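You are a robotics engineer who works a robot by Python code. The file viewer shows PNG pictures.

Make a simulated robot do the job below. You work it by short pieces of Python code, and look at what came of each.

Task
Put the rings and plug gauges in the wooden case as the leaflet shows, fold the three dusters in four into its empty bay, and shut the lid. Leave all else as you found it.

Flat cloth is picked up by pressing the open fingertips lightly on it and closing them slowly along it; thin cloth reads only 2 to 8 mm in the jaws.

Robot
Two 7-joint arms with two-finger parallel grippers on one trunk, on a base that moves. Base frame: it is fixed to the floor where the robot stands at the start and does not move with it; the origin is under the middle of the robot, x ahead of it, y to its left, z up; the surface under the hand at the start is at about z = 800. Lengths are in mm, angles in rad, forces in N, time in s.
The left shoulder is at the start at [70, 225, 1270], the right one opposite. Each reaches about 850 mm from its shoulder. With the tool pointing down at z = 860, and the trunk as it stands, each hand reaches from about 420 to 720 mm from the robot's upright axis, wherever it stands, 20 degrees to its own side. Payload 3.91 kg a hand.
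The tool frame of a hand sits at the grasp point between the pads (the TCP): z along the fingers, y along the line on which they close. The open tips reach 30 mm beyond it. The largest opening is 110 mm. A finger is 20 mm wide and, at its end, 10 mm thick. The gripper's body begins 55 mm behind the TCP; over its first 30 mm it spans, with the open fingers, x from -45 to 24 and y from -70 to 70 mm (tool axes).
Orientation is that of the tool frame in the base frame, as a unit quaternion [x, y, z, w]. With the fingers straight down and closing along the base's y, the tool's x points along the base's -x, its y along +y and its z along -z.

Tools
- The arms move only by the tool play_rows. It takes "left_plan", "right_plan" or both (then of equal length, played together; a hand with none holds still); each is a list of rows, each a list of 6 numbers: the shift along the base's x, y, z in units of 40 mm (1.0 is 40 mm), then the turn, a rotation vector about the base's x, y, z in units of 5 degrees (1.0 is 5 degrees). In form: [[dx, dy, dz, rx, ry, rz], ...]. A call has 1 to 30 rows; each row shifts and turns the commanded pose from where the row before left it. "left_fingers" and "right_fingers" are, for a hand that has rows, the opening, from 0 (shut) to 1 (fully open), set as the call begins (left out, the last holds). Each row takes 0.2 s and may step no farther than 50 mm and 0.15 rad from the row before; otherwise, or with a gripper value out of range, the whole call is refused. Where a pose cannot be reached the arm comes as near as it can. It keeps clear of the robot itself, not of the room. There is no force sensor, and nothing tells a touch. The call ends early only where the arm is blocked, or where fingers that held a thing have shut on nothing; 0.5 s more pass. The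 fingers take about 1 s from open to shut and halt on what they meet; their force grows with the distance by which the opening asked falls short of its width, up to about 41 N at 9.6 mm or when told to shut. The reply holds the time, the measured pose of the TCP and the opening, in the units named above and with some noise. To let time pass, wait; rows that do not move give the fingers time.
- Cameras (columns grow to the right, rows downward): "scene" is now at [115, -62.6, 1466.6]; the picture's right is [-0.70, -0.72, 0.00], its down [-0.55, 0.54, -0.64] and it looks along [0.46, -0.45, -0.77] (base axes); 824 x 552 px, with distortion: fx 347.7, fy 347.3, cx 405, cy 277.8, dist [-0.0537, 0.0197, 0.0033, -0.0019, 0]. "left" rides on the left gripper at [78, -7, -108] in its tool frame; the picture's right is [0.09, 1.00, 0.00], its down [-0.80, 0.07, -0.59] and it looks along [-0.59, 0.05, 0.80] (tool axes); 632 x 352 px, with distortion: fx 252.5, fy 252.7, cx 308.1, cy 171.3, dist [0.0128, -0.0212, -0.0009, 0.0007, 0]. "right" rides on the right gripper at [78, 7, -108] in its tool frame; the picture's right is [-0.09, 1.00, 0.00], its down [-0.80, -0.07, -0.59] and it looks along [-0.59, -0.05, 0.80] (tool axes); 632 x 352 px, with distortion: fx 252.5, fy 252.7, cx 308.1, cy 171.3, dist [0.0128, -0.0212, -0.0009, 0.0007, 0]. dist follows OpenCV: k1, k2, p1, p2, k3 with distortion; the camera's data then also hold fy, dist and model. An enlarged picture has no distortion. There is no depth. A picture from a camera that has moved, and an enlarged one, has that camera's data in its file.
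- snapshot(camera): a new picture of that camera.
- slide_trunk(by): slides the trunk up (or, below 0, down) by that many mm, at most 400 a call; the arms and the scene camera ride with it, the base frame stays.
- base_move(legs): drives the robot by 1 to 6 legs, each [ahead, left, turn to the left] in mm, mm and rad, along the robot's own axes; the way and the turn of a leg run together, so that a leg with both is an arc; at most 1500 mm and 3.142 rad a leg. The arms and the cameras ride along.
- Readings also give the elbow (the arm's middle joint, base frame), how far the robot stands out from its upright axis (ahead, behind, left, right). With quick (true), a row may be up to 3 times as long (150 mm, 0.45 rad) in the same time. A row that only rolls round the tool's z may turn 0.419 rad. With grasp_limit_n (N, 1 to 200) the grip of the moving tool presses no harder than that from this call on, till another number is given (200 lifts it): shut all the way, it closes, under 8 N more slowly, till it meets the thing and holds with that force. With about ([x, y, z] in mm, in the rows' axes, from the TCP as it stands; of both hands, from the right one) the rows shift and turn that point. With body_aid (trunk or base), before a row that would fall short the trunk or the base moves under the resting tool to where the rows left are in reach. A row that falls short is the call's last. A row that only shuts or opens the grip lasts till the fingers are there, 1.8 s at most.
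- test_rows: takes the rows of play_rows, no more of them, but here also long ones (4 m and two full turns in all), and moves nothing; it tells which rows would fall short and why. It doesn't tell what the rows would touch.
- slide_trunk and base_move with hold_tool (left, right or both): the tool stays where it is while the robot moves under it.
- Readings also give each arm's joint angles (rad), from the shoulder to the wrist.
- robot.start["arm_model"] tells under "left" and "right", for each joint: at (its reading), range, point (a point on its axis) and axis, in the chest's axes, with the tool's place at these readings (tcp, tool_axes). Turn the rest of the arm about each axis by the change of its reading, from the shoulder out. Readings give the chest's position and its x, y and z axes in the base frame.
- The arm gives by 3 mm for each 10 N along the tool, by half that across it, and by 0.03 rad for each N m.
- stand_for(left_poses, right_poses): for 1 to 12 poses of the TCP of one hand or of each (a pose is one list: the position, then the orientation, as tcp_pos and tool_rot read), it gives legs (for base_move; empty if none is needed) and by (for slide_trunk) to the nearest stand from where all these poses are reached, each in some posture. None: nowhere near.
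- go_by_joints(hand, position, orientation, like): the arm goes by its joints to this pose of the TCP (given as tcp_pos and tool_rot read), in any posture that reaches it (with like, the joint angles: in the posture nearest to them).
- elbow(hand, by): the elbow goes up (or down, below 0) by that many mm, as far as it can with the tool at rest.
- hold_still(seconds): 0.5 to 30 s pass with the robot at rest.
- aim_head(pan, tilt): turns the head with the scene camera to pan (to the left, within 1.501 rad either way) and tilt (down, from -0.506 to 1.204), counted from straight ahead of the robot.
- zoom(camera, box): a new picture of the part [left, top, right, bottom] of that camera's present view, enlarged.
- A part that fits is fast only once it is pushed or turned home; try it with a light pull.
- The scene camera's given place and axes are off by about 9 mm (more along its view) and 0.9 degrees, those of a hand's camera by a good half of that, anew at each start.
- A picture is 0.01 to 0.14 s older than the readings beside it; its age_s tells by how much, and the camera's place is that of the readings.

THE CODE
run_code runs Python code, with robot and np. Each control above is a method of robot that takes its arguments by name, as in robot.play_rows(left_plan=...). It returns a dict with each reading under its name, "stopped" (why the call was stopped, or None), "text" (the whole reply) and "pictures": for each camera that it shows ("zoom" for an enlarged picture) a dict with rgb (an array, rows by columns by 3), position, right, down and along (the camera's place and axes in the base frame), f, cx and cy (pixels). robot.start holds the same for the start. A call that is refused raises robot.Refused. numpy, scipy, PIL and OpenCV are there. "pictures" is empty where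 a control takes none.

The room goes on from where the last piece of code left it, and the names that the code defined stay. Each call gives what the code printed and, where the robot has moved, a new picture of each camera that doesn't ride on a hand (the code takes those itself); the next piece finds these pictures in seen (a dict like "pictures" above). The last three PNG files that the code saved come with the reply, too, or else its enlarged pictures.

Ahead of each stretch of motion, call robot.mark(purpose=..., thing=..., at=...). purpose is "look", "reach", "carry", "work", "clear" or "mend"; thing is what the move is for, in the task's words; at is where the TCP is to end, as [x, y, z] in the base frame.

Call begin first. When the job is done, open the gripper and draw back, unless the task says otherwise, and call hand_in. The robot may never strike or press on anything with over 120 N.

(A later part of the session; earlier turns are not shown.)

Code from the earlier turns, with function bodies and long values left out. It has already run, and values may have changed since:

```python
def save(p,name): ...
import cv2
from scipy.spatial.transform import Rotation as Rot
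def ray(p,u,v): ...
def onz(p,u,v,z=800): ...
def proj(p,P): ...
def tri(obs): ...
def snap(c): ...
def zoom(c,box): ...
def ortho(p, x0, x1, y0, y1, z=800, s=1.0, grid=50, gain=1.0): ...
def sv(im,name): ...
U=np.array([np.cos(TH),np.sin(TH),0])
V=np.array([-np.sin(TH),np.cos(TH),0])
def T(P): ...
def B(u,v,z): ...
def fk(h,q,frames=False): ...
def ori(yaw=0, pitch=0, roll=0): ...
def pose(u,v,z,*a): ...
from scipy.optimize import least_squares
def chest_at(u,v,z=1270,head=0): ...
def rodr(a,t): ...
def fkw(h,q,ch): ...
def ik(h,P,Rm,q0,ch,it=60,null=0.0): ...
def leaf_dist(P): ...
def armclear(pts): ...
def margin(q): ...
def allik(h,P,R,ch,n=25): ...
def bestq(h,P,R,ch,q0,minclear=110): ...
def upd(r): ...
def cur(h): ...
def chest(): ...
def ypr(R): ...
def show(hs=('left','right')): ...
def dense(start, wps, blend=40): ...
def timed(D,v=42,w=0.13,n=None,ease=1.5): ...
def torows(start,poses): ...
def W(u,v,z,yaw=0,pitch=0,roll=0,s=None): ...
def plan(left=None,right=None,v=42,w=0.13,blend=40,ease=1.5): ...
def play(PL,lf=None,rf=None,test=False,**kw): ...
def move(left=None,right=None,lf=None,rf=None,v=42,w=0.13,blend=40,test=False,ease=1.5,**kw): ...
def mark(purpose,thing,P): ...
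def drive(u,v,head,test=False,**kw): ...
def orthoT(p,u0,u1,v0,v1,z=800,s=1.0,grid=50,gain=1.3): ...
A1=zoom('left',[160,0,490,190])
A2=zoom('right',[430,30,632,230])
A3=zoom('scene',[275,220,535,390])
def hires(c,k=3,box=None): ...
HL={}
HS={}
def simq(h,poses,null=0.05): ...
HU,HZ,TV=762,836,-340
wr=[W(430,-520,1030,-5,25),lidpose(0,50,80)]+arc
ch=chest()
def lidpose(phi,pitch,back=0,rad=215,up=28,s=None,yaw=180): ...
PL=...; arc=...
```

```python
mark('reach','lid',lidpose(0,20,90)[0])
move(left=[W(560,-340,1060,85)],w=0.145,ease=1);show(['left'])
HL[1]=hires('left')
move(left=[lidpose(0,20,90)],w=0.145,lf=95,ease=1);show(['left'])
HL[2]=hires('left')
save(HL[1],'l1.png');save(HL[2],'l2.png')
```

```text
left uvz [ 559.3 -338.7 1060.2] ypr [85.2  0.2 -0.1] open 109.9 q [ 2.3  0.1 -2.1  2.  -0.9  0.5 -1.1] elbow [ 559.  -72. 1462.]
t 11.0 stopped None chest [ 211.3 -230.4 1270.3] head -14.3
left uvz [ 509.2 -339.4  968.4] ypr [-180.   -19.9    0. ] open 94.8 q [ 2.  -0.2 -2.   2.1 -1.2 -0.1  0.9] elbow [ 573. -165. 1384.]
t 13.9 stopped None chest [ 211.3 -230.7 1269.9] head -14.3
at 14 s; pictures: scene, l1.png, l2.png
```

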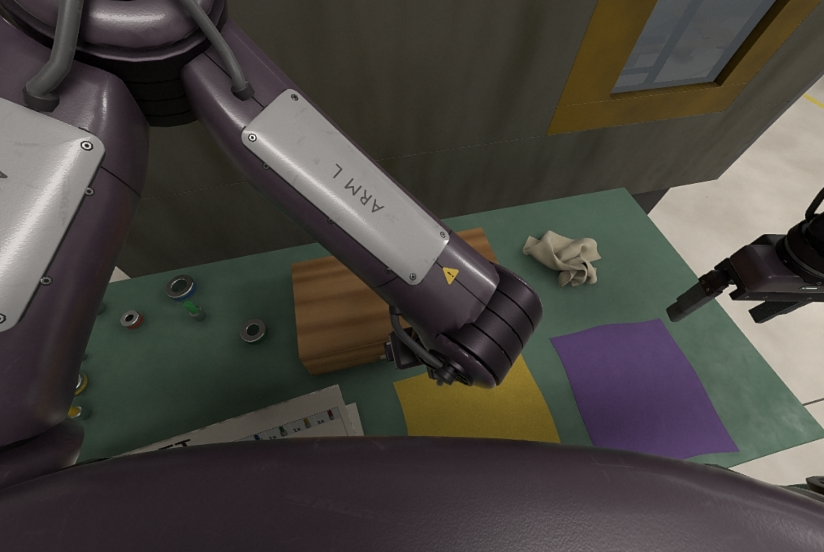

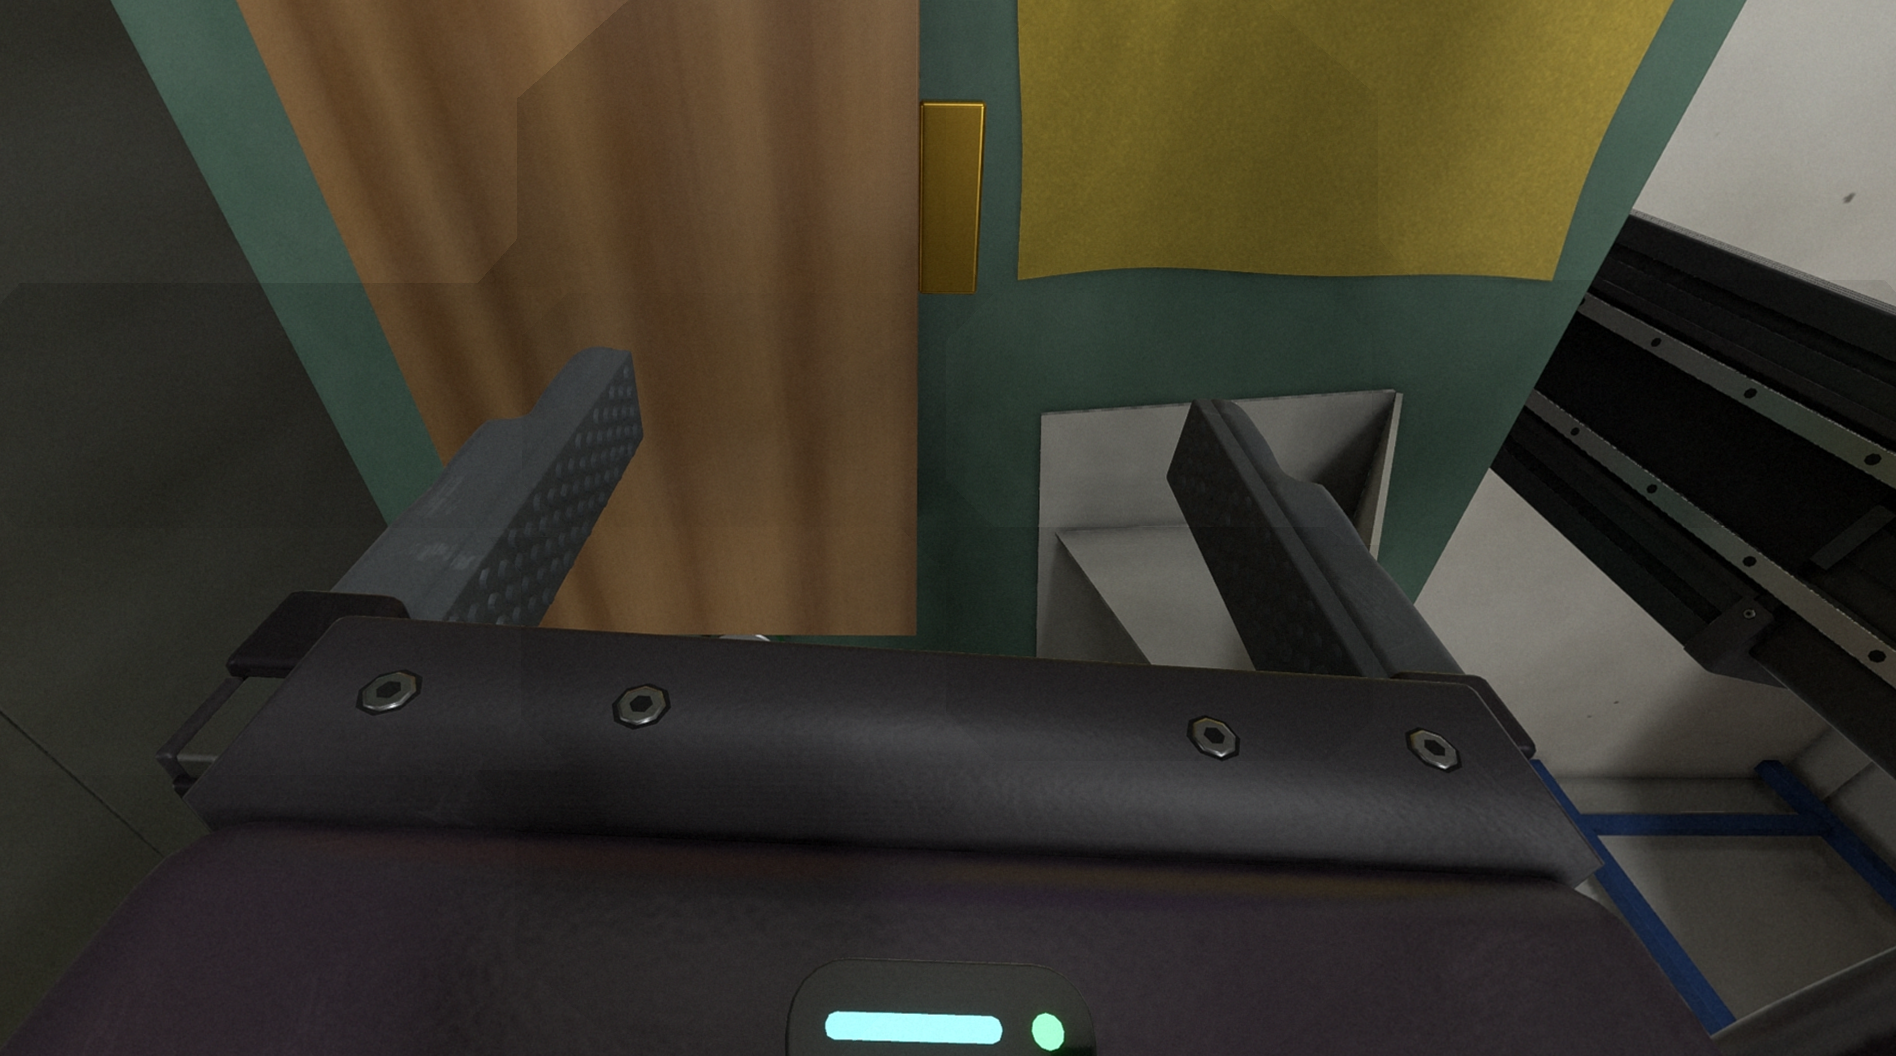

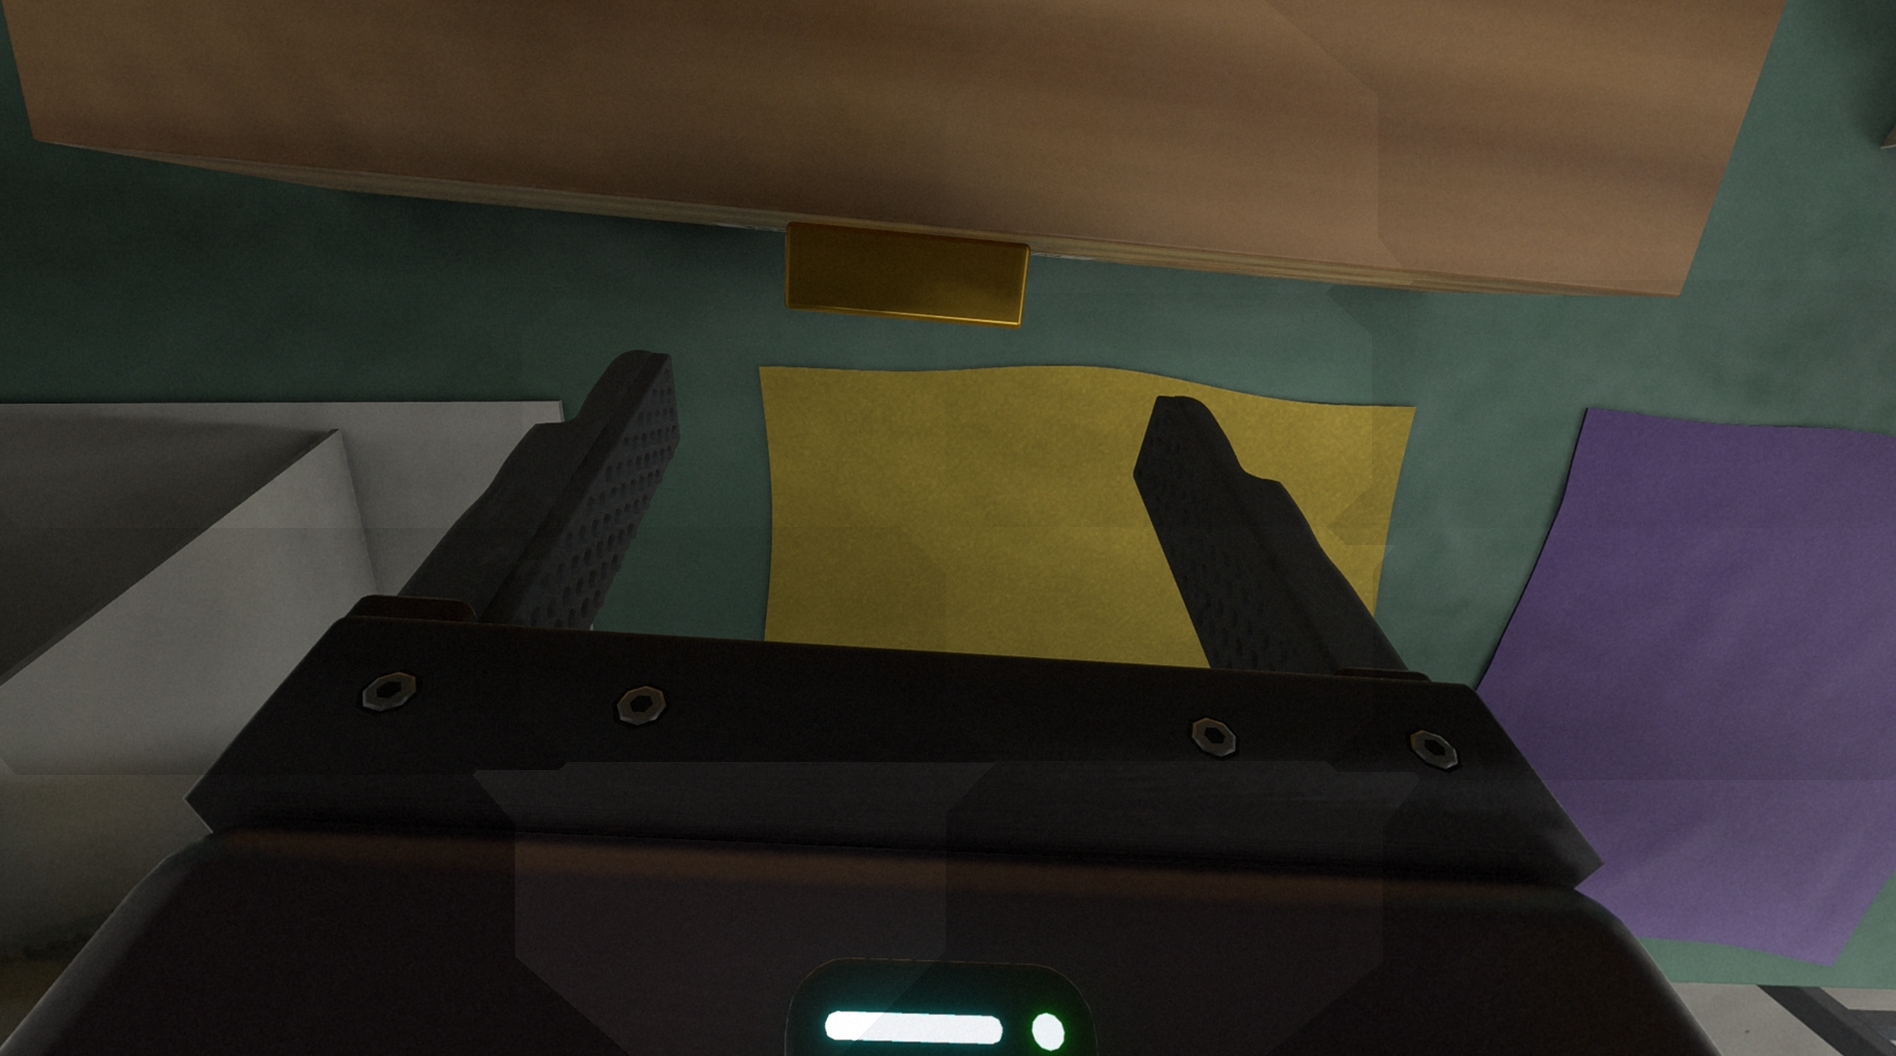

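```python
CAL={c:np.zeros(6) for c in('left','right','scene')}
def cal(p,d=None,c=None):
    d=CAL[c or p['cam']] if d is None else d
    M=np.array([p['right'],p['down'],p['along']],float).T;M=Rot.from_matrix(M).as_matrix()
    q=dict(p);q['position']=np.array(p['position'])+M@d[:3];M=M@Rot.from_rotvec(d[3:]).as_matrix()
    q['right'],q['down'],q['along']=M.T;return q
OBS=[]
def add(p,**k):
    for n,(u,v) in k.items():OBS.append((p,n,u,v))
add(HL[0],tfl=(1425,73),tfr=(522,230),tbl=(1343,469),tbr=(674,557),bfl=(1327,49),bfr=(594,177),tor=(867,96),tol=(1017,69),tir=(875,151),til=(1020,126),ybr=(543,93),pbl=(423,128))
add(HL[1],tir=(921,100),tor=(985,102),tol=(975,293),til=(920,293),tfl=(916,634),ybl=(1018,280),lb=(1041,413))
add(HL[2],tfl=(33,140),tfr=(1680,295),til=(787,222),tir=(1031,245),tor=(1021,326),tol=(785,308),ybl=(759,366),ybr=(1416,407),pbl=(1587,407),lb=(560,401))
for p in(A2,):p['cam']='right'
A3['cam']='scene';A1['cam']='left'
add(A2,tfr=(216,184),bfr=(160,139),tor=(441,68),tol=(558,35),tir=(432,97),til=(543,66),ybr=(148,97),pbl=(68,129))
add(A3,tfr=(772,286),bfr=(730,354),tfl=(77,444),bfl=(115,496),tbl=(51,145),tor=(505,404),tol=(390,433),tir=(497,373),til=(382,398),ybr=(770,413),ybl=(372,520))
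FING=[(HL[0],109.9,[(630,351,1,-1),(643,435,-1,-1),(1194,400,1,1),(1168,478,-1,1)]),(HL[2],94.8,[(668,355,1,-1),(680,438,-1,-1),(1158,397,1,1),(1133,475,-1,1)])]
def BA(useF=True,verbose=True):
    names=sorted({o[1] for o in OBS if sum(x[1]==o[1] for x in OBS)>1});obs=[o for o in OBS if o[1] in names]
    views=[];
    for o in obs:
        if not any(o[0] is v for v in views):views.append(o[0])
    X0=[tri([(cal(p),u,v) for p,m,u,v in obs if m==n])[0] for n in names];cams=['left','right','scene']
    nv=len(views)
    def un(x):return {c:x[6*i:6*i+6]*[1,1,1,1e-3,1e-3,1e-3] for i,c in enumerate(cams)},x[18:18+6*nv].reshape(-1,6),x[18+6*nv:-3].reshape(-1,3),x[-3:]
    def res(x,parts=False):
        C,E,X,fw=un(x);r=[]
        vs=[cal(v,C[v['cam']]+E[i]*[1,1,1,1e-3,1e-3,1e-3]) for i,v in enumerate(views)]
        for p,n,u,v in obs:
            i=[k for k,w in enumerate(views) if w is p][0];r.append((proj(vs[i],X[names.index(n)])[0]-[u,v])/1.2)
        rf=[]
        if useF:
            for p,op,L in FING:
                q=cal(p,C[p['cam']])
                for u,v,sx,sy in L: rf.append((proj(q,p['tcp'][0]+p['tcp'][1].apply([sx*fw[0],sy*(op/2+fw[1]),fw[2]]))[0]-[u,v])/2.5)
        if parts:return r,rf
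        pri=np.r_[x[:6]/[3,3,3,6,6,6],x[6:12]/[3,3,3,6,6,6],x[12:18]/[6,6,9,10,10,10],(E/[.4,.4,.4,1.5,1.5,1.5]).ravel(),(fw-[10,0,29.5])/[2,.7,.7]]
        return np.r_[np.ravel(r),np.ravel(rf),pri]
    x0=np.r_[np.concatenate([CAL[c]*[1,1,1,1e3,1e3,1e3] for c in cams]),np.zeros(6*nv),np.ravel(X0),10,0,29.5]
    s=least_squares(res,x0,loss='soft_l1',f_scale=2);C,E,X,fw=un(s.x);sd=np.sqrt(np.diag(np.linalg.inv(s.jac.T@s.jac)))
    if verbose:
        for i,c in enumerate(cams):print(c,s.x[6*i:6*i+6],'+-',sd[6*i:6*i+6])
        r,rf=res(s.x,True);print('rms',np.sqrt(np.mean(np.square(r))),'worst',sorted([(round(float(np.linalg.norm(a)),1),o[1]) for a,o in zip(r,obs)])[-3:],'fingers',fw,np.ravel(rf))
        for n,x in zip(names,X):print(n,T(x),end='; ')
        print()
    return C,dict(zip(names,X))
C,PT=BA(False);C,PT=BA(True);CAL.update(C)
```

```text
left [ 0.3 -1.   3.  -6.9  8.7  0.7] +- [0.7 1.2 2.1 2.7 2.6 4.1]
right [-0.2 -1.8 -2.4  8.9  1.8  1.4] +- [2.3 2.3 2.7 5.8 4.5 4.1]
scene [-0.1  3.7 -7.5 -1.8  0.8 -9. ] +- [3.2 3.6 3.2 5.6 5.1 4.6]
rms 0.5965679607205675 worst [(1.8, 'tir'), (1.9, 'tir'), (2.4, 'tor')] fingers [10.   0.  29.5] []
bfl [ 561.  -136.6  801.3]; bfr [ 560.  -536.5  799. ]; lb [ 492.1 -211.   801.5]; pbl [ 521.5 -618.5  796.3]; tbl [ 760.7 -137.1  895.7]; tfl [ 559.9 -138.   897.4]; tfr [ 560.2 -537.2  895.9]; til [ 559.  -302.8  866.8]; tir [ 558.9 -371.6  866.4]; tol [ 536.4 -302.8  866.6]; tor [ 536.6 -371.2  866.1]; ybl [ 510.8 -284.5  799.6]; ybr [ 516.  -545.7  798.3]; 
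left [ 0.5 -0.7  3.1 -6.2  9.7 -2.1] +- [0.4 0.6 1.3 2.5 2.2 2.5]
right [-0.5 -1.5 -2.8  7.7  2.4  0.1] +- [2.3 2.2 2.6 5.4 4.4 3.8]
scene [ -0.1   3.8  -7.1  -1.8   0.4 -11.5] +- [3.2 3.6 2.6 5.6 5.1 3.6]
rms 0.6007354360027278 worst [(1.7, 'tir'), (2.0, 'tir'), (2.3, 'tor')] fingers [ 9.4  0.4 29.6] [-0.1 -0.4 -0.4 -0.2  0.2 -0.6 -0.3 -0.9  1.   0.7 -0.1  1.  -0.1  0.4  0.1  0.4]
bfl [ 560.2 -137.   802. ]; bfr [ 560.4 -536.6  799.1]; lb [ 491.7 -211.2  801.4]; pbl [ 522.2 -618.8  796.3]; tbl [ 759.5 -137.   896.1]; tfl [ 559.2 -138.3  897.7]; tfr [ 560.6 -537.2  896.1]; til [ 558.8 -302.8  867.1]; tir [ 558.8 -371.6  866.7]; tol [ 536.1 -302.9  866.9]; tor [ 536.6 -371.3  866.5]; ybl [ 510.6 -284.8  799.8]; ybr [ 516.5 -545.9  798.3];
at 14 s; pictures: none, as the robot has not moved
```

```python
print([ (z,T(onz(cal(A2),176,154,z))) for z in (830,835,840)],[ (z,T(onz(cal(A3),103,481,z))) for z in (825,830,835)])
HU,HZ,TV=760,833,-337.1
def lidpose(phi,pitch,back=0,rad=215.5,up=31.5,s=None,yaw=180):
    a=np.radians(phi);u=HU-rad*np.cos(a)+up*np.sin(a);z=HZ+rad*np.sin(a)+up*np.cos(a)
    R=ori(0,pitch)*Rot.from_euler('z',-yaw,degrees=True);return (B(u,TV,z)-R.apply([0,0,22+back]),R,s)
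mark('reach','lid',lidpose(0,20)[0])
move(left=[lidpose(0,20)],v=25,lf=88);show(['left'])
print('target',T(lidpose(0,20)[0]))
def grip(h,w,n=None):
    a={h+'_plan':[[0]*6],h+'_fingers':w/110}
    if n:a['grasp_limit_n']=n
    r=upd(robot.play_rows(**a));return r
save(zoom('left',[190,70,430,210]),'l1.png')
grip('left',0,14);show(['left'])
save(zoom('left',[190,70,430,210]),'l2.png')
```

```text
[(830, array([ 564.1, -536.4,  830. ])), (835, array([ 561.1, -538.8,  835. ])), (840, array([ 558. , -541.1,  840. ]))] [(825, array([ 563.1, -135.1,  825. ])), (830, array([ 561.2, -136.1,  830. ])), (835, array([ 559.4, -137.1,  835. ]))]
left uvz [ 536.3 -337.   885.3] ypr [-180.   -20.2   -0. ] open 87.8 q [ 1.7 -0.2 -2.2  1.9 -1.2 -0.3  0.7] elbow [ 597. -164. 1306.]
t 15.6 stopped None chest [ 211.5 -230.9 1271. ] head -14.3
target [ 537.  -337.1  885.2]
left uvz [ 536.  -337.2  885.4] ypr [-179.9  -20.4   -0.1] open 70.0 q [ 1.7 -0.2 -2.2  1.9 -1.2 -0.3  0.7] elbow [ 596. -165. 1306.]
t 17.3 stopped None chest [ 211.4 -231.  1271. ] head -14.3
at 17 s; pictures: scene, l1.png, l2.png
```

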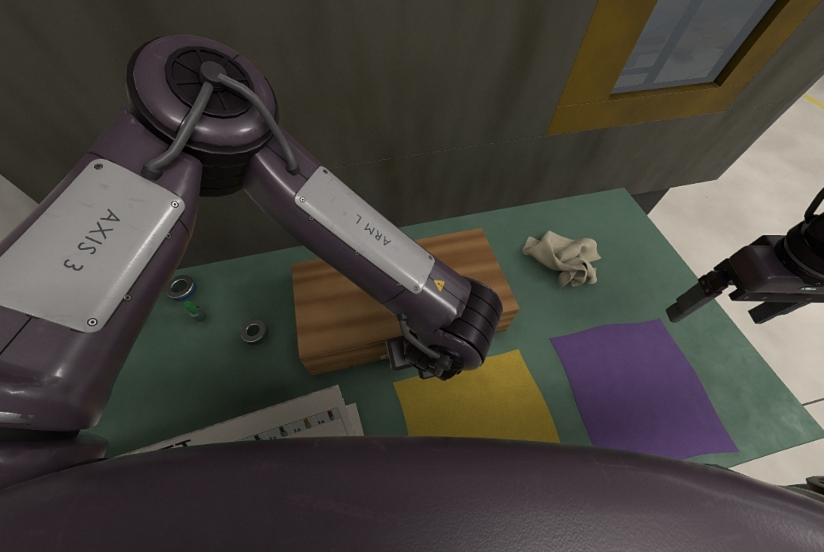

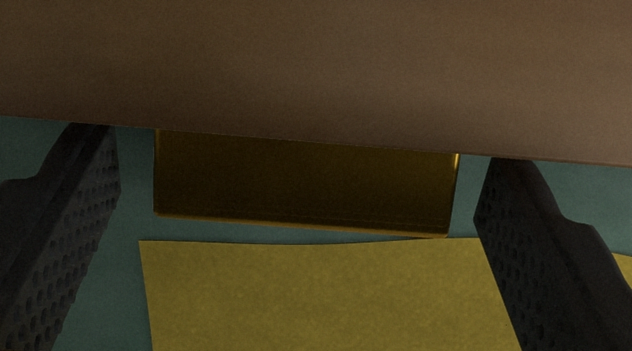

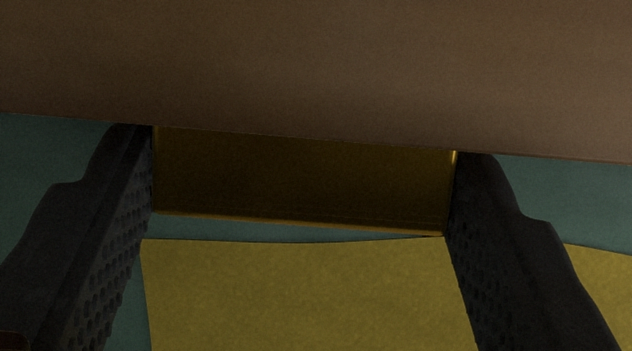

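```python
HZ=835
def lidpose(phi,pitch,back=0,rad=215.5,up=29.5,s=None,yaw=180):
    a=np.radians(phi);u=HU-rad*np.cos(a)+up*np.sin(a);z=HZ+rad*np.sin(a)+up*np.cos(a)
    R=ori(0,pitch)*Rot.from_euler('z',-yaw,degrees=True);return (B(u,TV,z)-R.apply([0,0,22+back]),R,s)
mark('work','lid',lidpose(95,20)[0])
move(left=[lidpose(f,20) for f in np.linspace(5,50,10)],v=20,blend=8);show(['left'])
print(T(lidpose(50,20)[0]))
save(snap('left'),'l1.png');save(snap('right'),'r.png')
```

```text
left uvz [ 635.9 -336.9 1040.9] ypr [179.7 -19.4   0.2] open 69.6 q [ 2.1  0.1 -2.   1.9 -1.2  0.1  0.4] elbow [ 590.  -78. 1413.]
t 19.9 stopped None chest [ 211.  -230.2 1269.5] head -14.3
[ 636.6 -337.1 1039.7]
at 20 s; pictures: scene, l1.png, r.png
```

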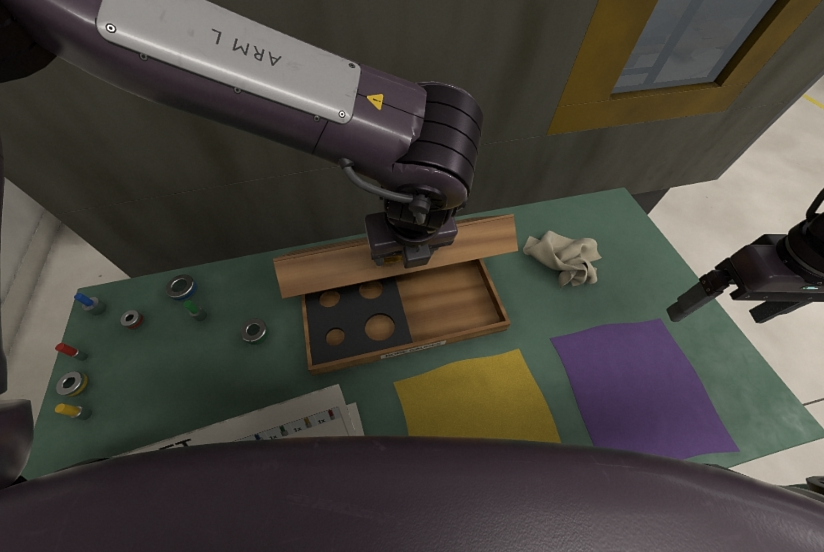

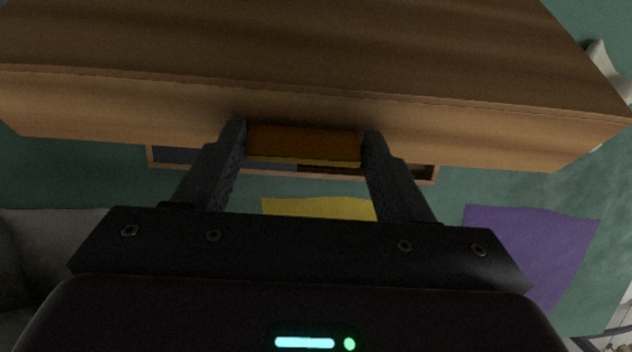

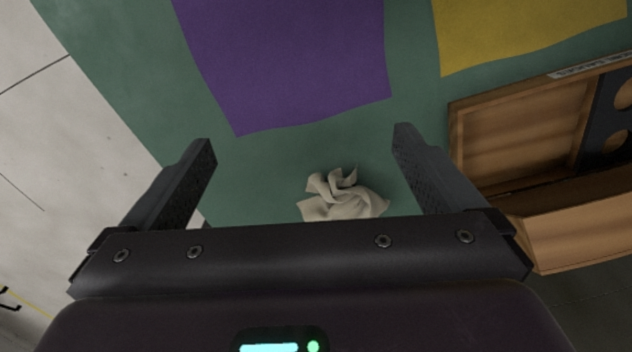

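```python
pf=lambda f:20+8*np.clip((f-50)/45,0,1)
move(left=[lidpose(f,pf(f)) for f in np.linspace(55,94,9)],v=18,blend=8);show(['left'])
print(T(lidpose(94,pf(94))[0]))
Lq=snap('left');save(Lq,'l1.png')
Sq=zoom('scene',[255,170,555,390]);Sq['cam']='scene';save(Sq,'s.png')
Rq=snap('right');Rq['cam']='right';save(Rq,'r.png')
```

```text
left uvz [ 796.4 -336.7 1067.9] ypr [-180.   -28.3   -0.1] open 70.0 q [ 2.1  0.1 -2.1  1.5 -1.1  0.   0.1] elbow [ 594.  -78. 1407.]
t 22.5 stopped None chest [ 212.  -229.9 1269.4] head -14.3
[ 794.2 -337.1 1067.4]
at 22 s; pictures: scene, l1.png, s.png, r.png
```

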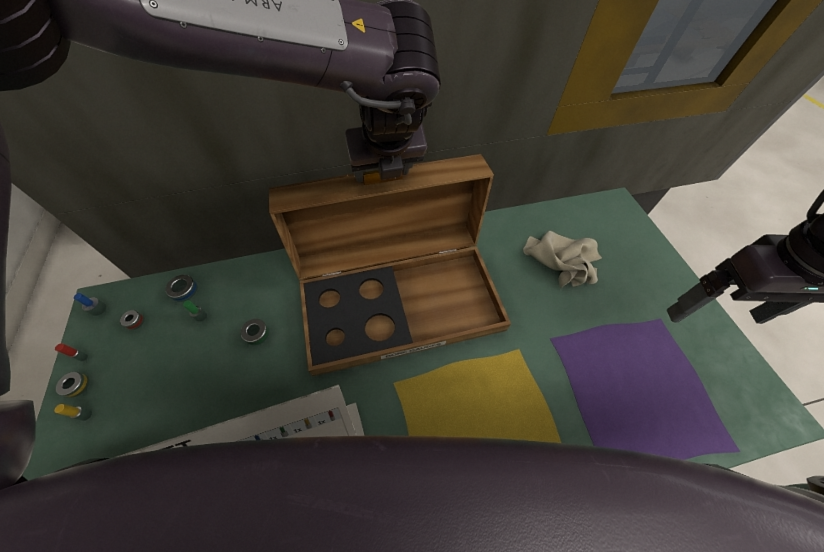

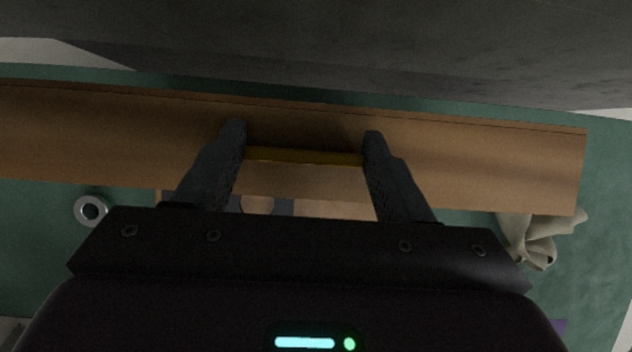

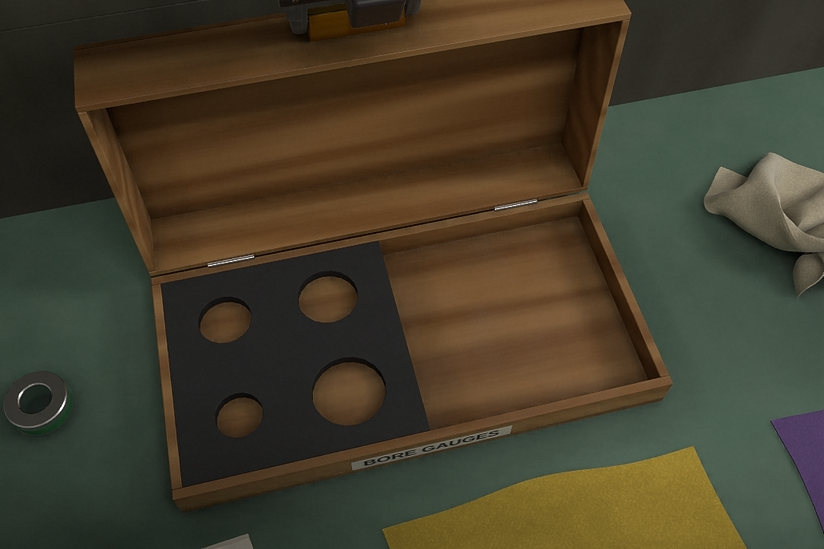

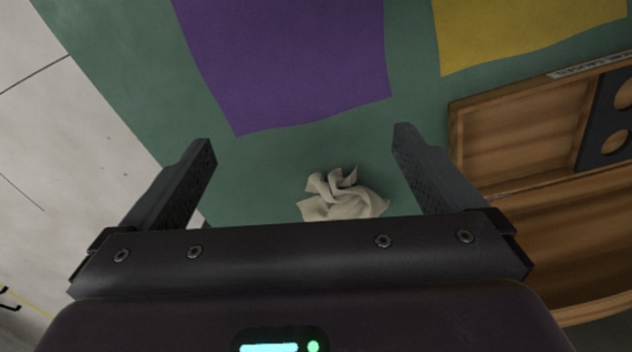

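```python
def lidangle(p,u,v):
    # rim corner (front, left) in the scene picture
    best=min(((np.linalg.norm(proj(cal(p,c='scene'),B(HU-200*np.cos(np.radians(f)),-137,HZ+200*np.sin(np.radians(f))))[0]-[u,v]),f) for f in np.arange(0,125,.25)));return best
print(lidangle(Sq,76,109))
mark('work','lid',lidpose(105,28)[0])
move(left=[lidpose(f,28) for f in (98,101,103)],v=10,blend=4,grasp_limit_n=4,lf=0);show(['left'])
print(T(lidpose(103,28)[0]))
save(snap('left'),'l1.png')
Sq=zoom('scene',[255,170,555,390]);Sq['cam']='scene';save(Sq,'s.png')
```

```text
(np.float64(2.6559196999054455), np.float64(91.75))
left uvz [ 827.3 -336.7 1057.2] ypr [-179.9  -27.8   -0. ] open 70.0 q [ 2.   0.1 -2.2  1.4 -1.1  0.1 -0. ] elbow [ 600.  -84. 1393.]
t 23.8 stopped None chest [ 212.5 -230.1 1269.4] head -14.3
[ 826.9 -337.1 1057.8]
at 24 s; pictures: scene, l1.png, s.png
```

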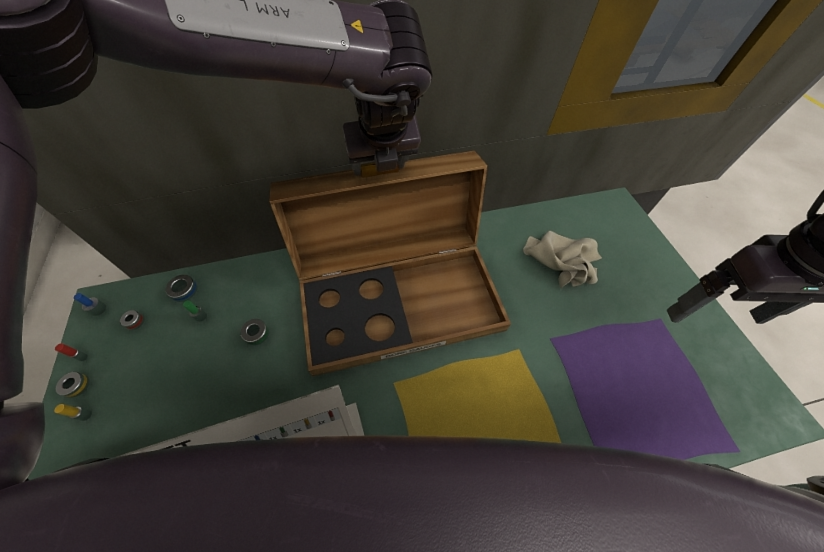

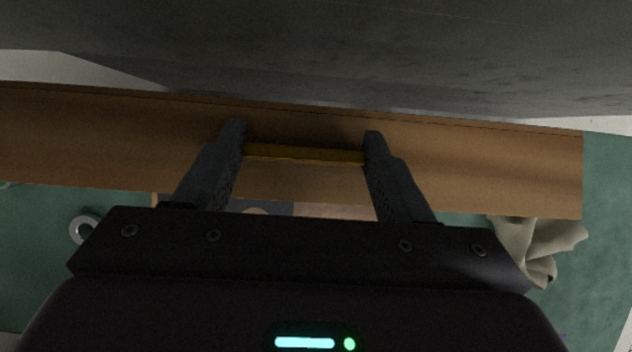

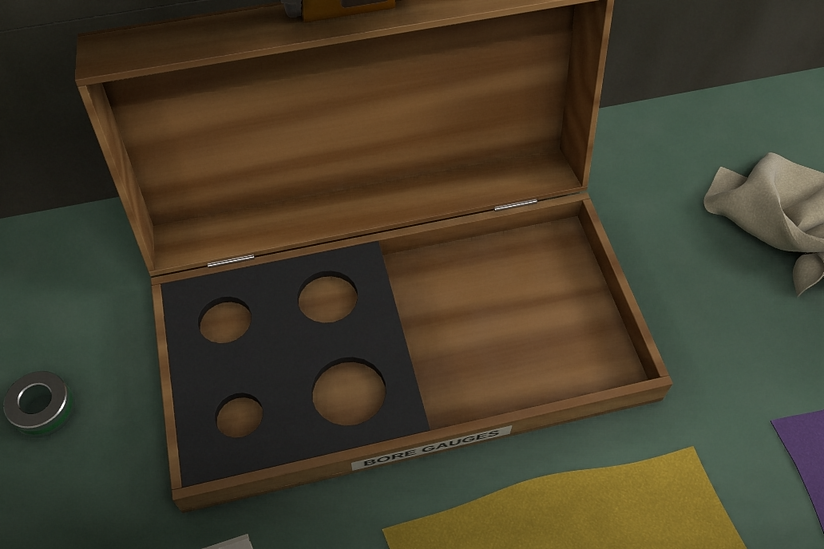

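```python
print(lidangle(Sq,76,81))
move(left=[lidpose(f,28) for f in (105,107.5)],v=10,blend=4);show(['left'])
print(T(lidpose(107.5,28)[0]))
save(snap('left'),'l1.png')
Sq=zoom('scene',[255,170,555,390]);Sq['cam']='scene';save(Sq,'s.png')
```

```text
(np.float64(2.771457301536503), np.float64(100.5))
left uvz [ 839.5 -336.7 1051.5] ypr [-179.8  -28.1   -0. ] open 70.0 q [ 2.   0.1 -2.2  1.3 -1.   0.1 -0. ] elbow [ 600.  -92. 1388.]
t 25.1 stopped None chest [ 210.4 -229.4 1270.1] head -14.3
[ 842.6 -337.1 1051.1]
at 25 s; pictures: scene, l1.png, s.png
```

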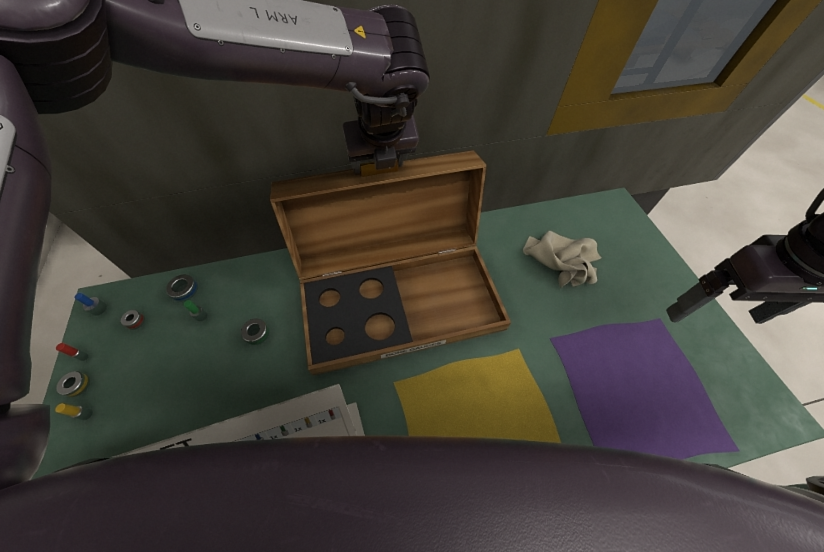

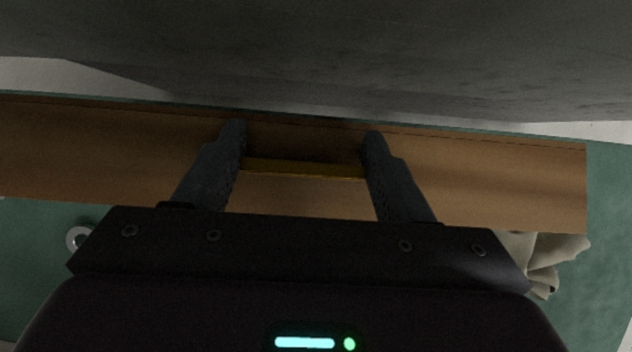

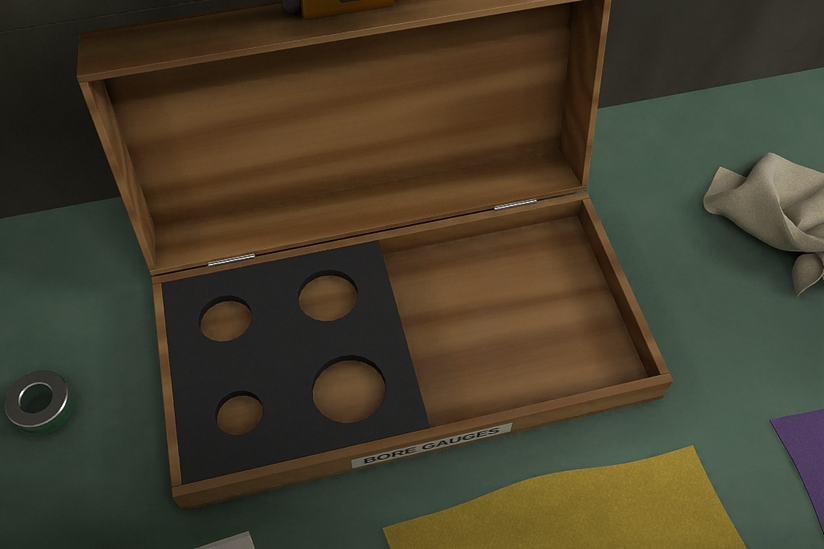

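```python
mark('clear','lid',lidpose(104,28,50)[0])
p,R=cur('left')
move(left=[(p+B(-4,0,1.5),R)],ease=0)
grip('left',96,41)
p,R=cur('left')
mark('reach','blue ring',B(660,-130,1000))
wl=[(p-R.apply([0,0,55]),R),(B(720,-260,1085),ori(215,-8)),W(660,-130,1000,270)]
PL=plan(left=wl,w=0.145,blend=30);t=play(PL,test=True)
if 'every row' in t:
    play(PL,lf=100);show(['left']);HL[3]=hires('left');save(HL[3],'l1.png')
```

```text
test 15 rows: every row is in reach
left uvz [ 659.6 -129.8  998.9] ypr [-89.8  -0.    0.3] open 100.1 q [ 2.   0.8 -2.2  2.1 -1.2  0.1  1.4] elbow [ 572.  131. 1357.]
t 29.9 stopped None chest [ 211.9 -229.2 1270.6] head -14.3
at 30 s; pictures: scene, l1.png
```

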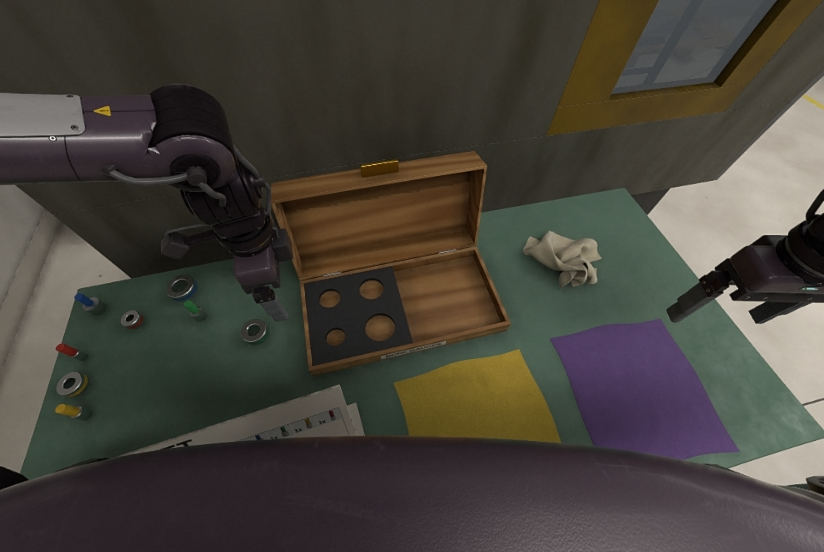

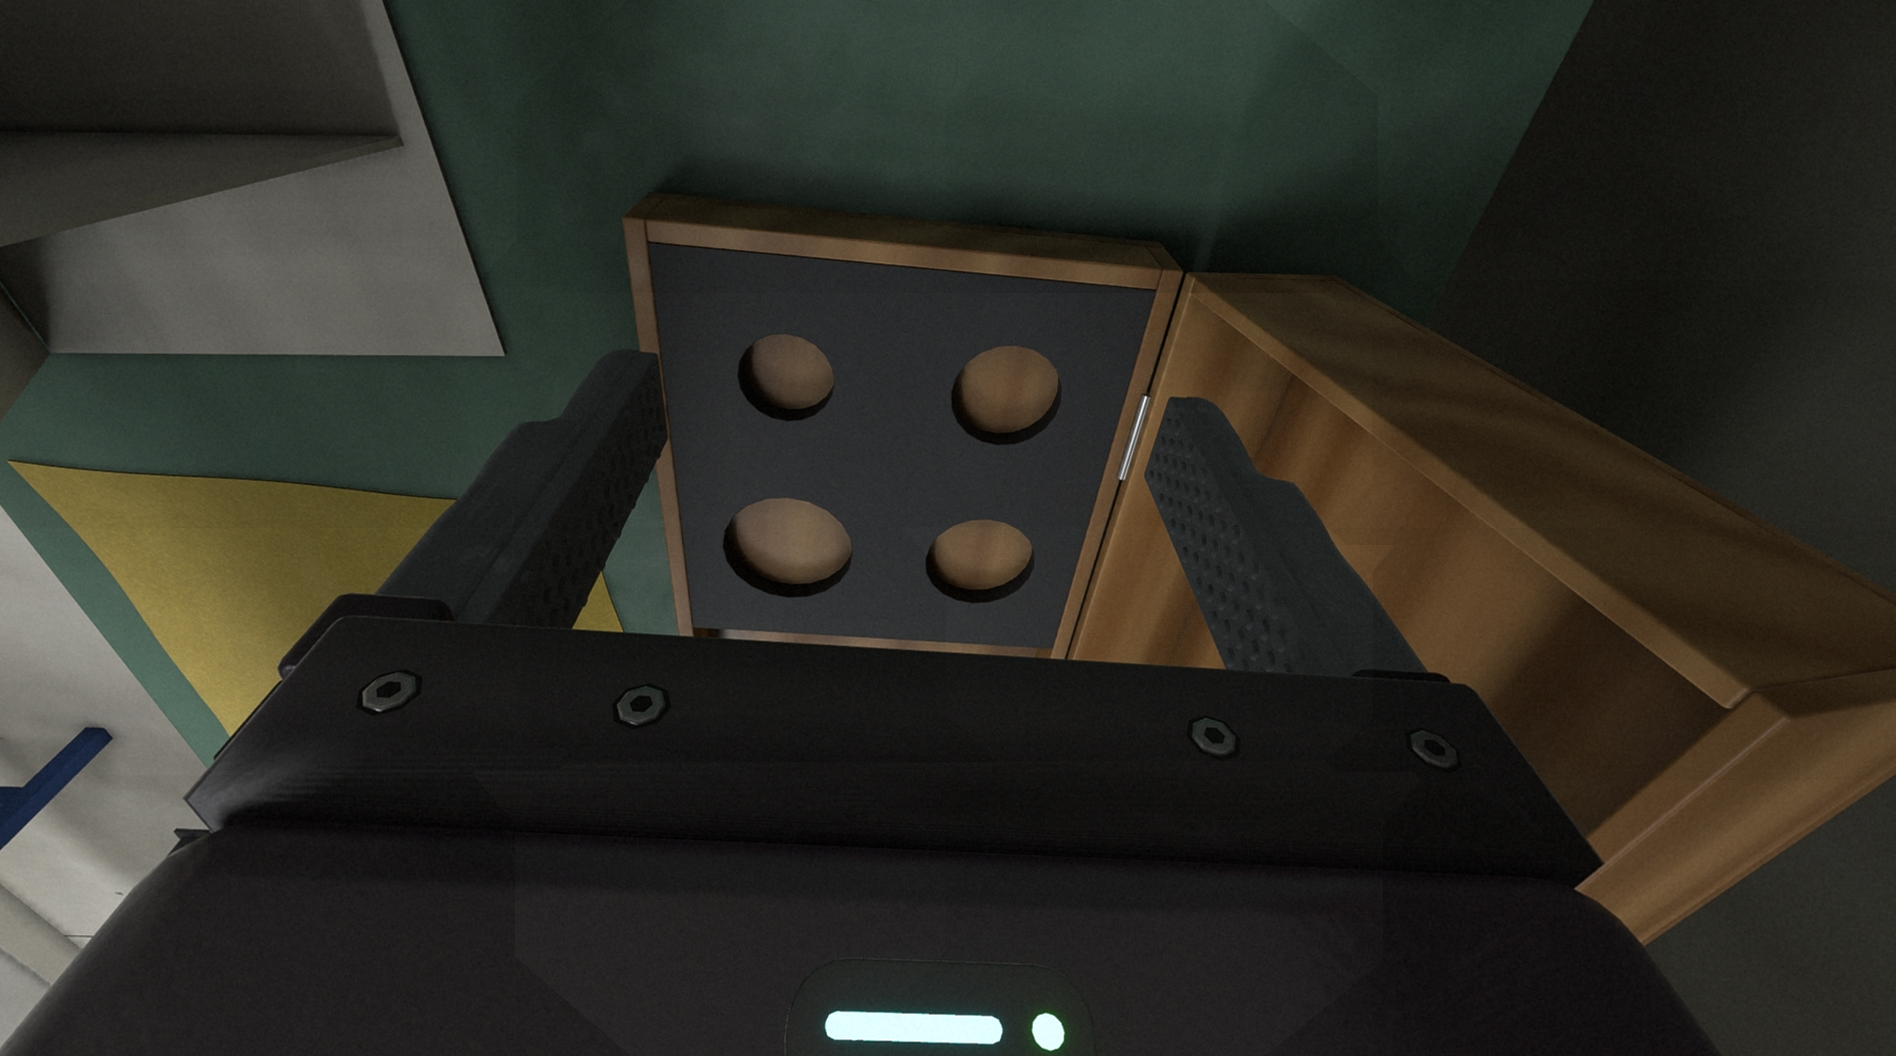

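```python
from scipy.ndimage import map_coordinates,gaussian_filter
def circ(c,r,ang): return B(c[0],c[1],c[2])+r*(np.cos(ang)[:,None]*U+np.sin(ang)[:,None]*V)
def edges(p,c,r,ang,w=2.0,sign=0,feat=None):
    # search radially (mm) for the strongest edge; returns pixels and strengths
    if '_g' not in p: p['_g']=gaussian_filter(np.asarray(p['rgb'],float),(1,1,0))
    G=p['_g'] if feat is None else feat(p['_g'])[...,None]
    ds=np.arange(-w,w+1e-6,0.05);out=[]
    UV=np.array([proj(p,circ(c,r+d,ang)) for d in ds])
    I=np.stack([map_coordinates(G[...,k],[UV[...,1],UV[...,0]],order=1,mode='nearest') for k in range(G.shape[2])],-1)
    g=np.gradient(gaussian_filter(I,(2,0,0)),axis=0)/0.05
    g=np.linalg.norm(g,axis=-1) if sign==0 else sign*g.mean(-1)
    g[:3]=0;g[-3:]=0;k=g.argmax(0);j=np.arange(len(ang));return UV[k,j],g[k,j]
def fitc(ps,c,r,arcs=None,freez=False,freer=True,w=(3,1.2,.7),sign=0,feat=None,draw=None):
    c=np.array(c,float);arcs=arcs or [(0,360)]
    ang=np.concatenate([np.radians(np.arange(a,b,3.)) for a,b in arcs])
    for ww in w:
        Es=[edges(p,c,r,ang,ww,sign,feat) for p in ps];Rs=[[ray(p,*uv) for uv in E[0]] for p,E in zip(ps,Es)]
        O=T(np.array([o for R_ in Rs for o,d in R_]));Dd=T(np.array([d for R_ in Rs for o,d in R_]))
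        def res(x):
            z=x[2] if freez else c[2];P=O+Dd*((z-O[:,2])/Dd[:,2])[:,None];return np.hypot(P[:,0]-x[0],P[:,1]-x[1])-(x[3] if freer else r)
        s=least_squares(res,np.r_[c,r],loss='cauchy',f_scale=0.25);c[:2]=s.x[:2]
        if freez:c[2]=s.x[2]
        if freer:r=s.x[3]
    e=res(s.x)
    if draw is not None:
        for uv in proj(ps[0],circ(c,r,ang[::2])):cv2.circle(draw,(int(round(uv[0])),int(round(uv[1]))),1,(0,255,255),-1)
    return c,r,np.median(np.abs(e)),np.mean(np.abs(e)<0.4)
HS[1]=hires('scene',4,[40,250,540,440])
l3=cal(HL[3]);s1=cal(HS[1])
print('rim corners',T(onz(l3,623,217,835)),T(onz(l3,1184,271,835)),'inner',T(onz(l3,647,221,835)),'leaf base',T(onz(l3,505,355,801.5)))
add(HL[3],lb=(505,355))
im=np.array(HL[3]['rgb']).copy();POCK={}
for n,px,r0 in(('red',(786,377),20),('yellow',(1006,394),23),('blue',(788,547),31),('green',(980,561),26)):
    c=T(onz(l3,*px,822));a=fitc([l3],c,r0,draw=im,w=(4,1.5,.7));b=fitc([l3,s1],a[0],a[1],freez=True,w=(3,1.5,1));POCK[n]=a;print(n,a,b)
sv(im[200:700,600:1200],'l1.png');save(HS[1],'s.png')
```

```text
rim corners [ 561.2 -137.2  835. ] [ 758.4 -137.1  835. ] inner [ 569.1 -137.7  835. ] leaf base [ 491.9 -210.5  801.5]
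red (array([ 613.9, -200.1,  822. ]), np.float64(19.500192070310778), np.float64(0.0809085616221683), np.float64(0.9916666666666667)) (array([ 614.2, -199.2,  823.6]), np.float64(19.397442847134503), np.float64(0.16718428987601364), np.float64(0.7208333333333333))
yellow (array([ 705.2, -200. ,  822. ]), np.float64(23.106232983104885), np.float64(0.08556459926278492), np.float64(0.9833333333333333)) (array([ 705.2, -200. ,  822.1]), np.float64(23.117177183602944), np.float64(0.19676763102966355), np.float64(0.6791666666666667))
blue (array([ 614. , -291.2,  822. ]), np.float64(30.830733691587177), np.float64(0.10938816784434202), np.float64(0.95)) (array([ 614. , -291.3,  821.9]), np.float64(30.836039143884463), np.float64(0.22827826308291144), np.float64(0.625))
green (array([ 707.2, -291.2,  822. ]), np.float64(26.678296931765697), np.float64(0.10177232672092451), np.float64(0.9666666666666667)) (array([ 706.5, -287.9,  825.9]), np.float64(26.32651905688268), np.float64(0.20334852778413293), np.float64(0.6375))
at 30 s; pictures: l1.png, s.png
```

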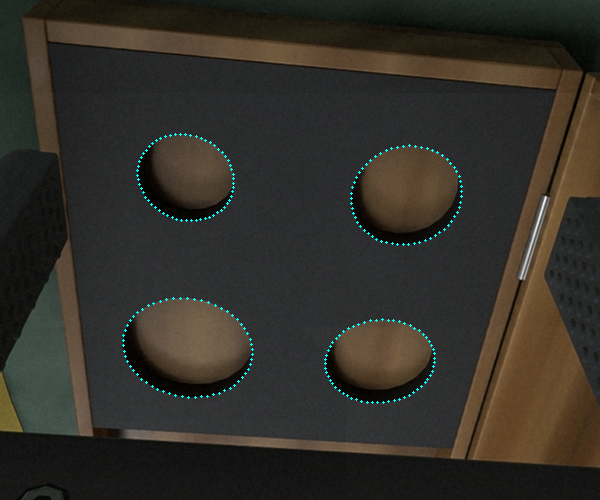

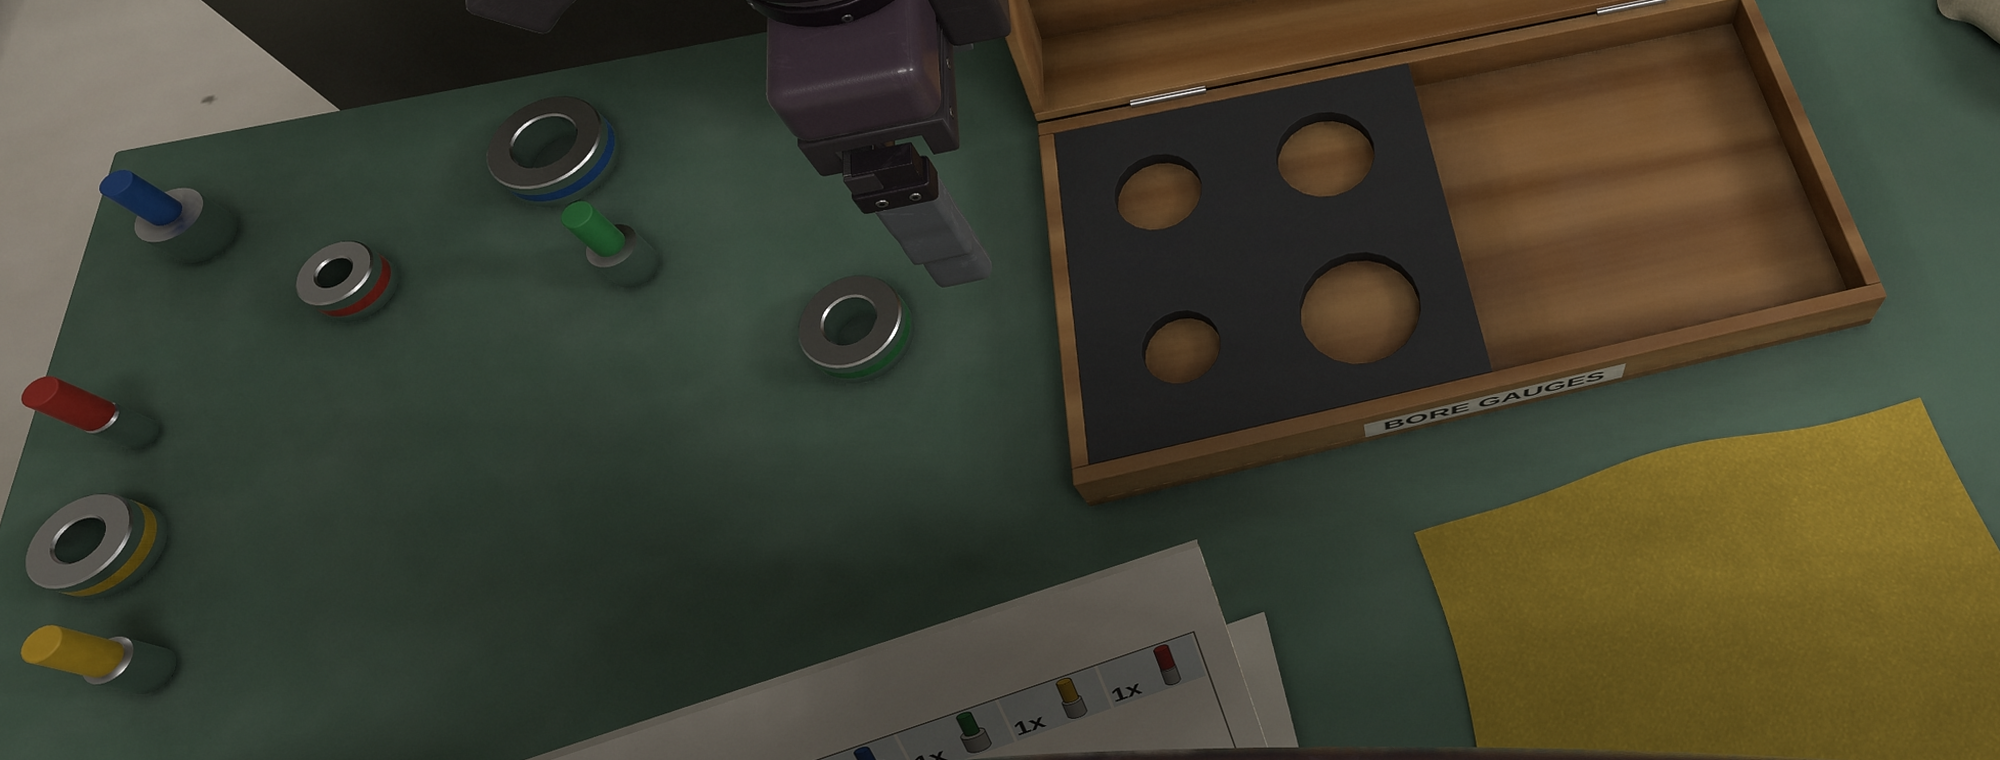

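```python
RING={n:T(onz(s1,*px,820)) for n,px in dict(blue=(543,143),green=(850,321),yellow=(78,542),red=(334,273)).items()}
PLUG={n:T(onz(s1,*px,865)) for n,px in dict(blue=(117,186),green=(577,216),yellow=(44,645),red=(40,392)).items()}
print(RING,PLUG)
b=RING['blue']
wl=[W(730,-10,985,-50),W(b[0],b[1],925,-5)]
PL=plan(left=wl,w=0.145,blend=60);t=play(PL,test=True)
mark('reach','blue ring',B(b[0],b[1],843))
if 'every row' in t:
    play(PL,lf=84);show(['left']);HL[4]=hires('left');save(HL[4],'l1.png')
```

```text
{'blue': array([817.6, 123.3, 820. ]), 'green': array([673.3, -35.1, 820. ]), 'yellow': array([644.2, 305.5, 820. ]), 'red': array([761.4, 217.6, 820. ])} {'blue': array([806., 295., 865.]), 'green': array([736.1,  76.3, 865. ]), 'yellow': array([579.9, 267.8, 865. ]), 'red': array([698.8, 300.7, 865. ])}
test 12 rows: every row is in reach
left uvz [818.8 122.5 924.9] ypr [-5.3  0.1  0. ] open 84.0 q [ 1.8  1.1 -2.2  1.2 -1.2  0.2  1.9] elbow [ 550.  179. 1292.]
t 33.3 stopped None chest [ 212.4 -227.9 1269.3] head -14.3
at 33 s; pictures: scene, l1.png
```

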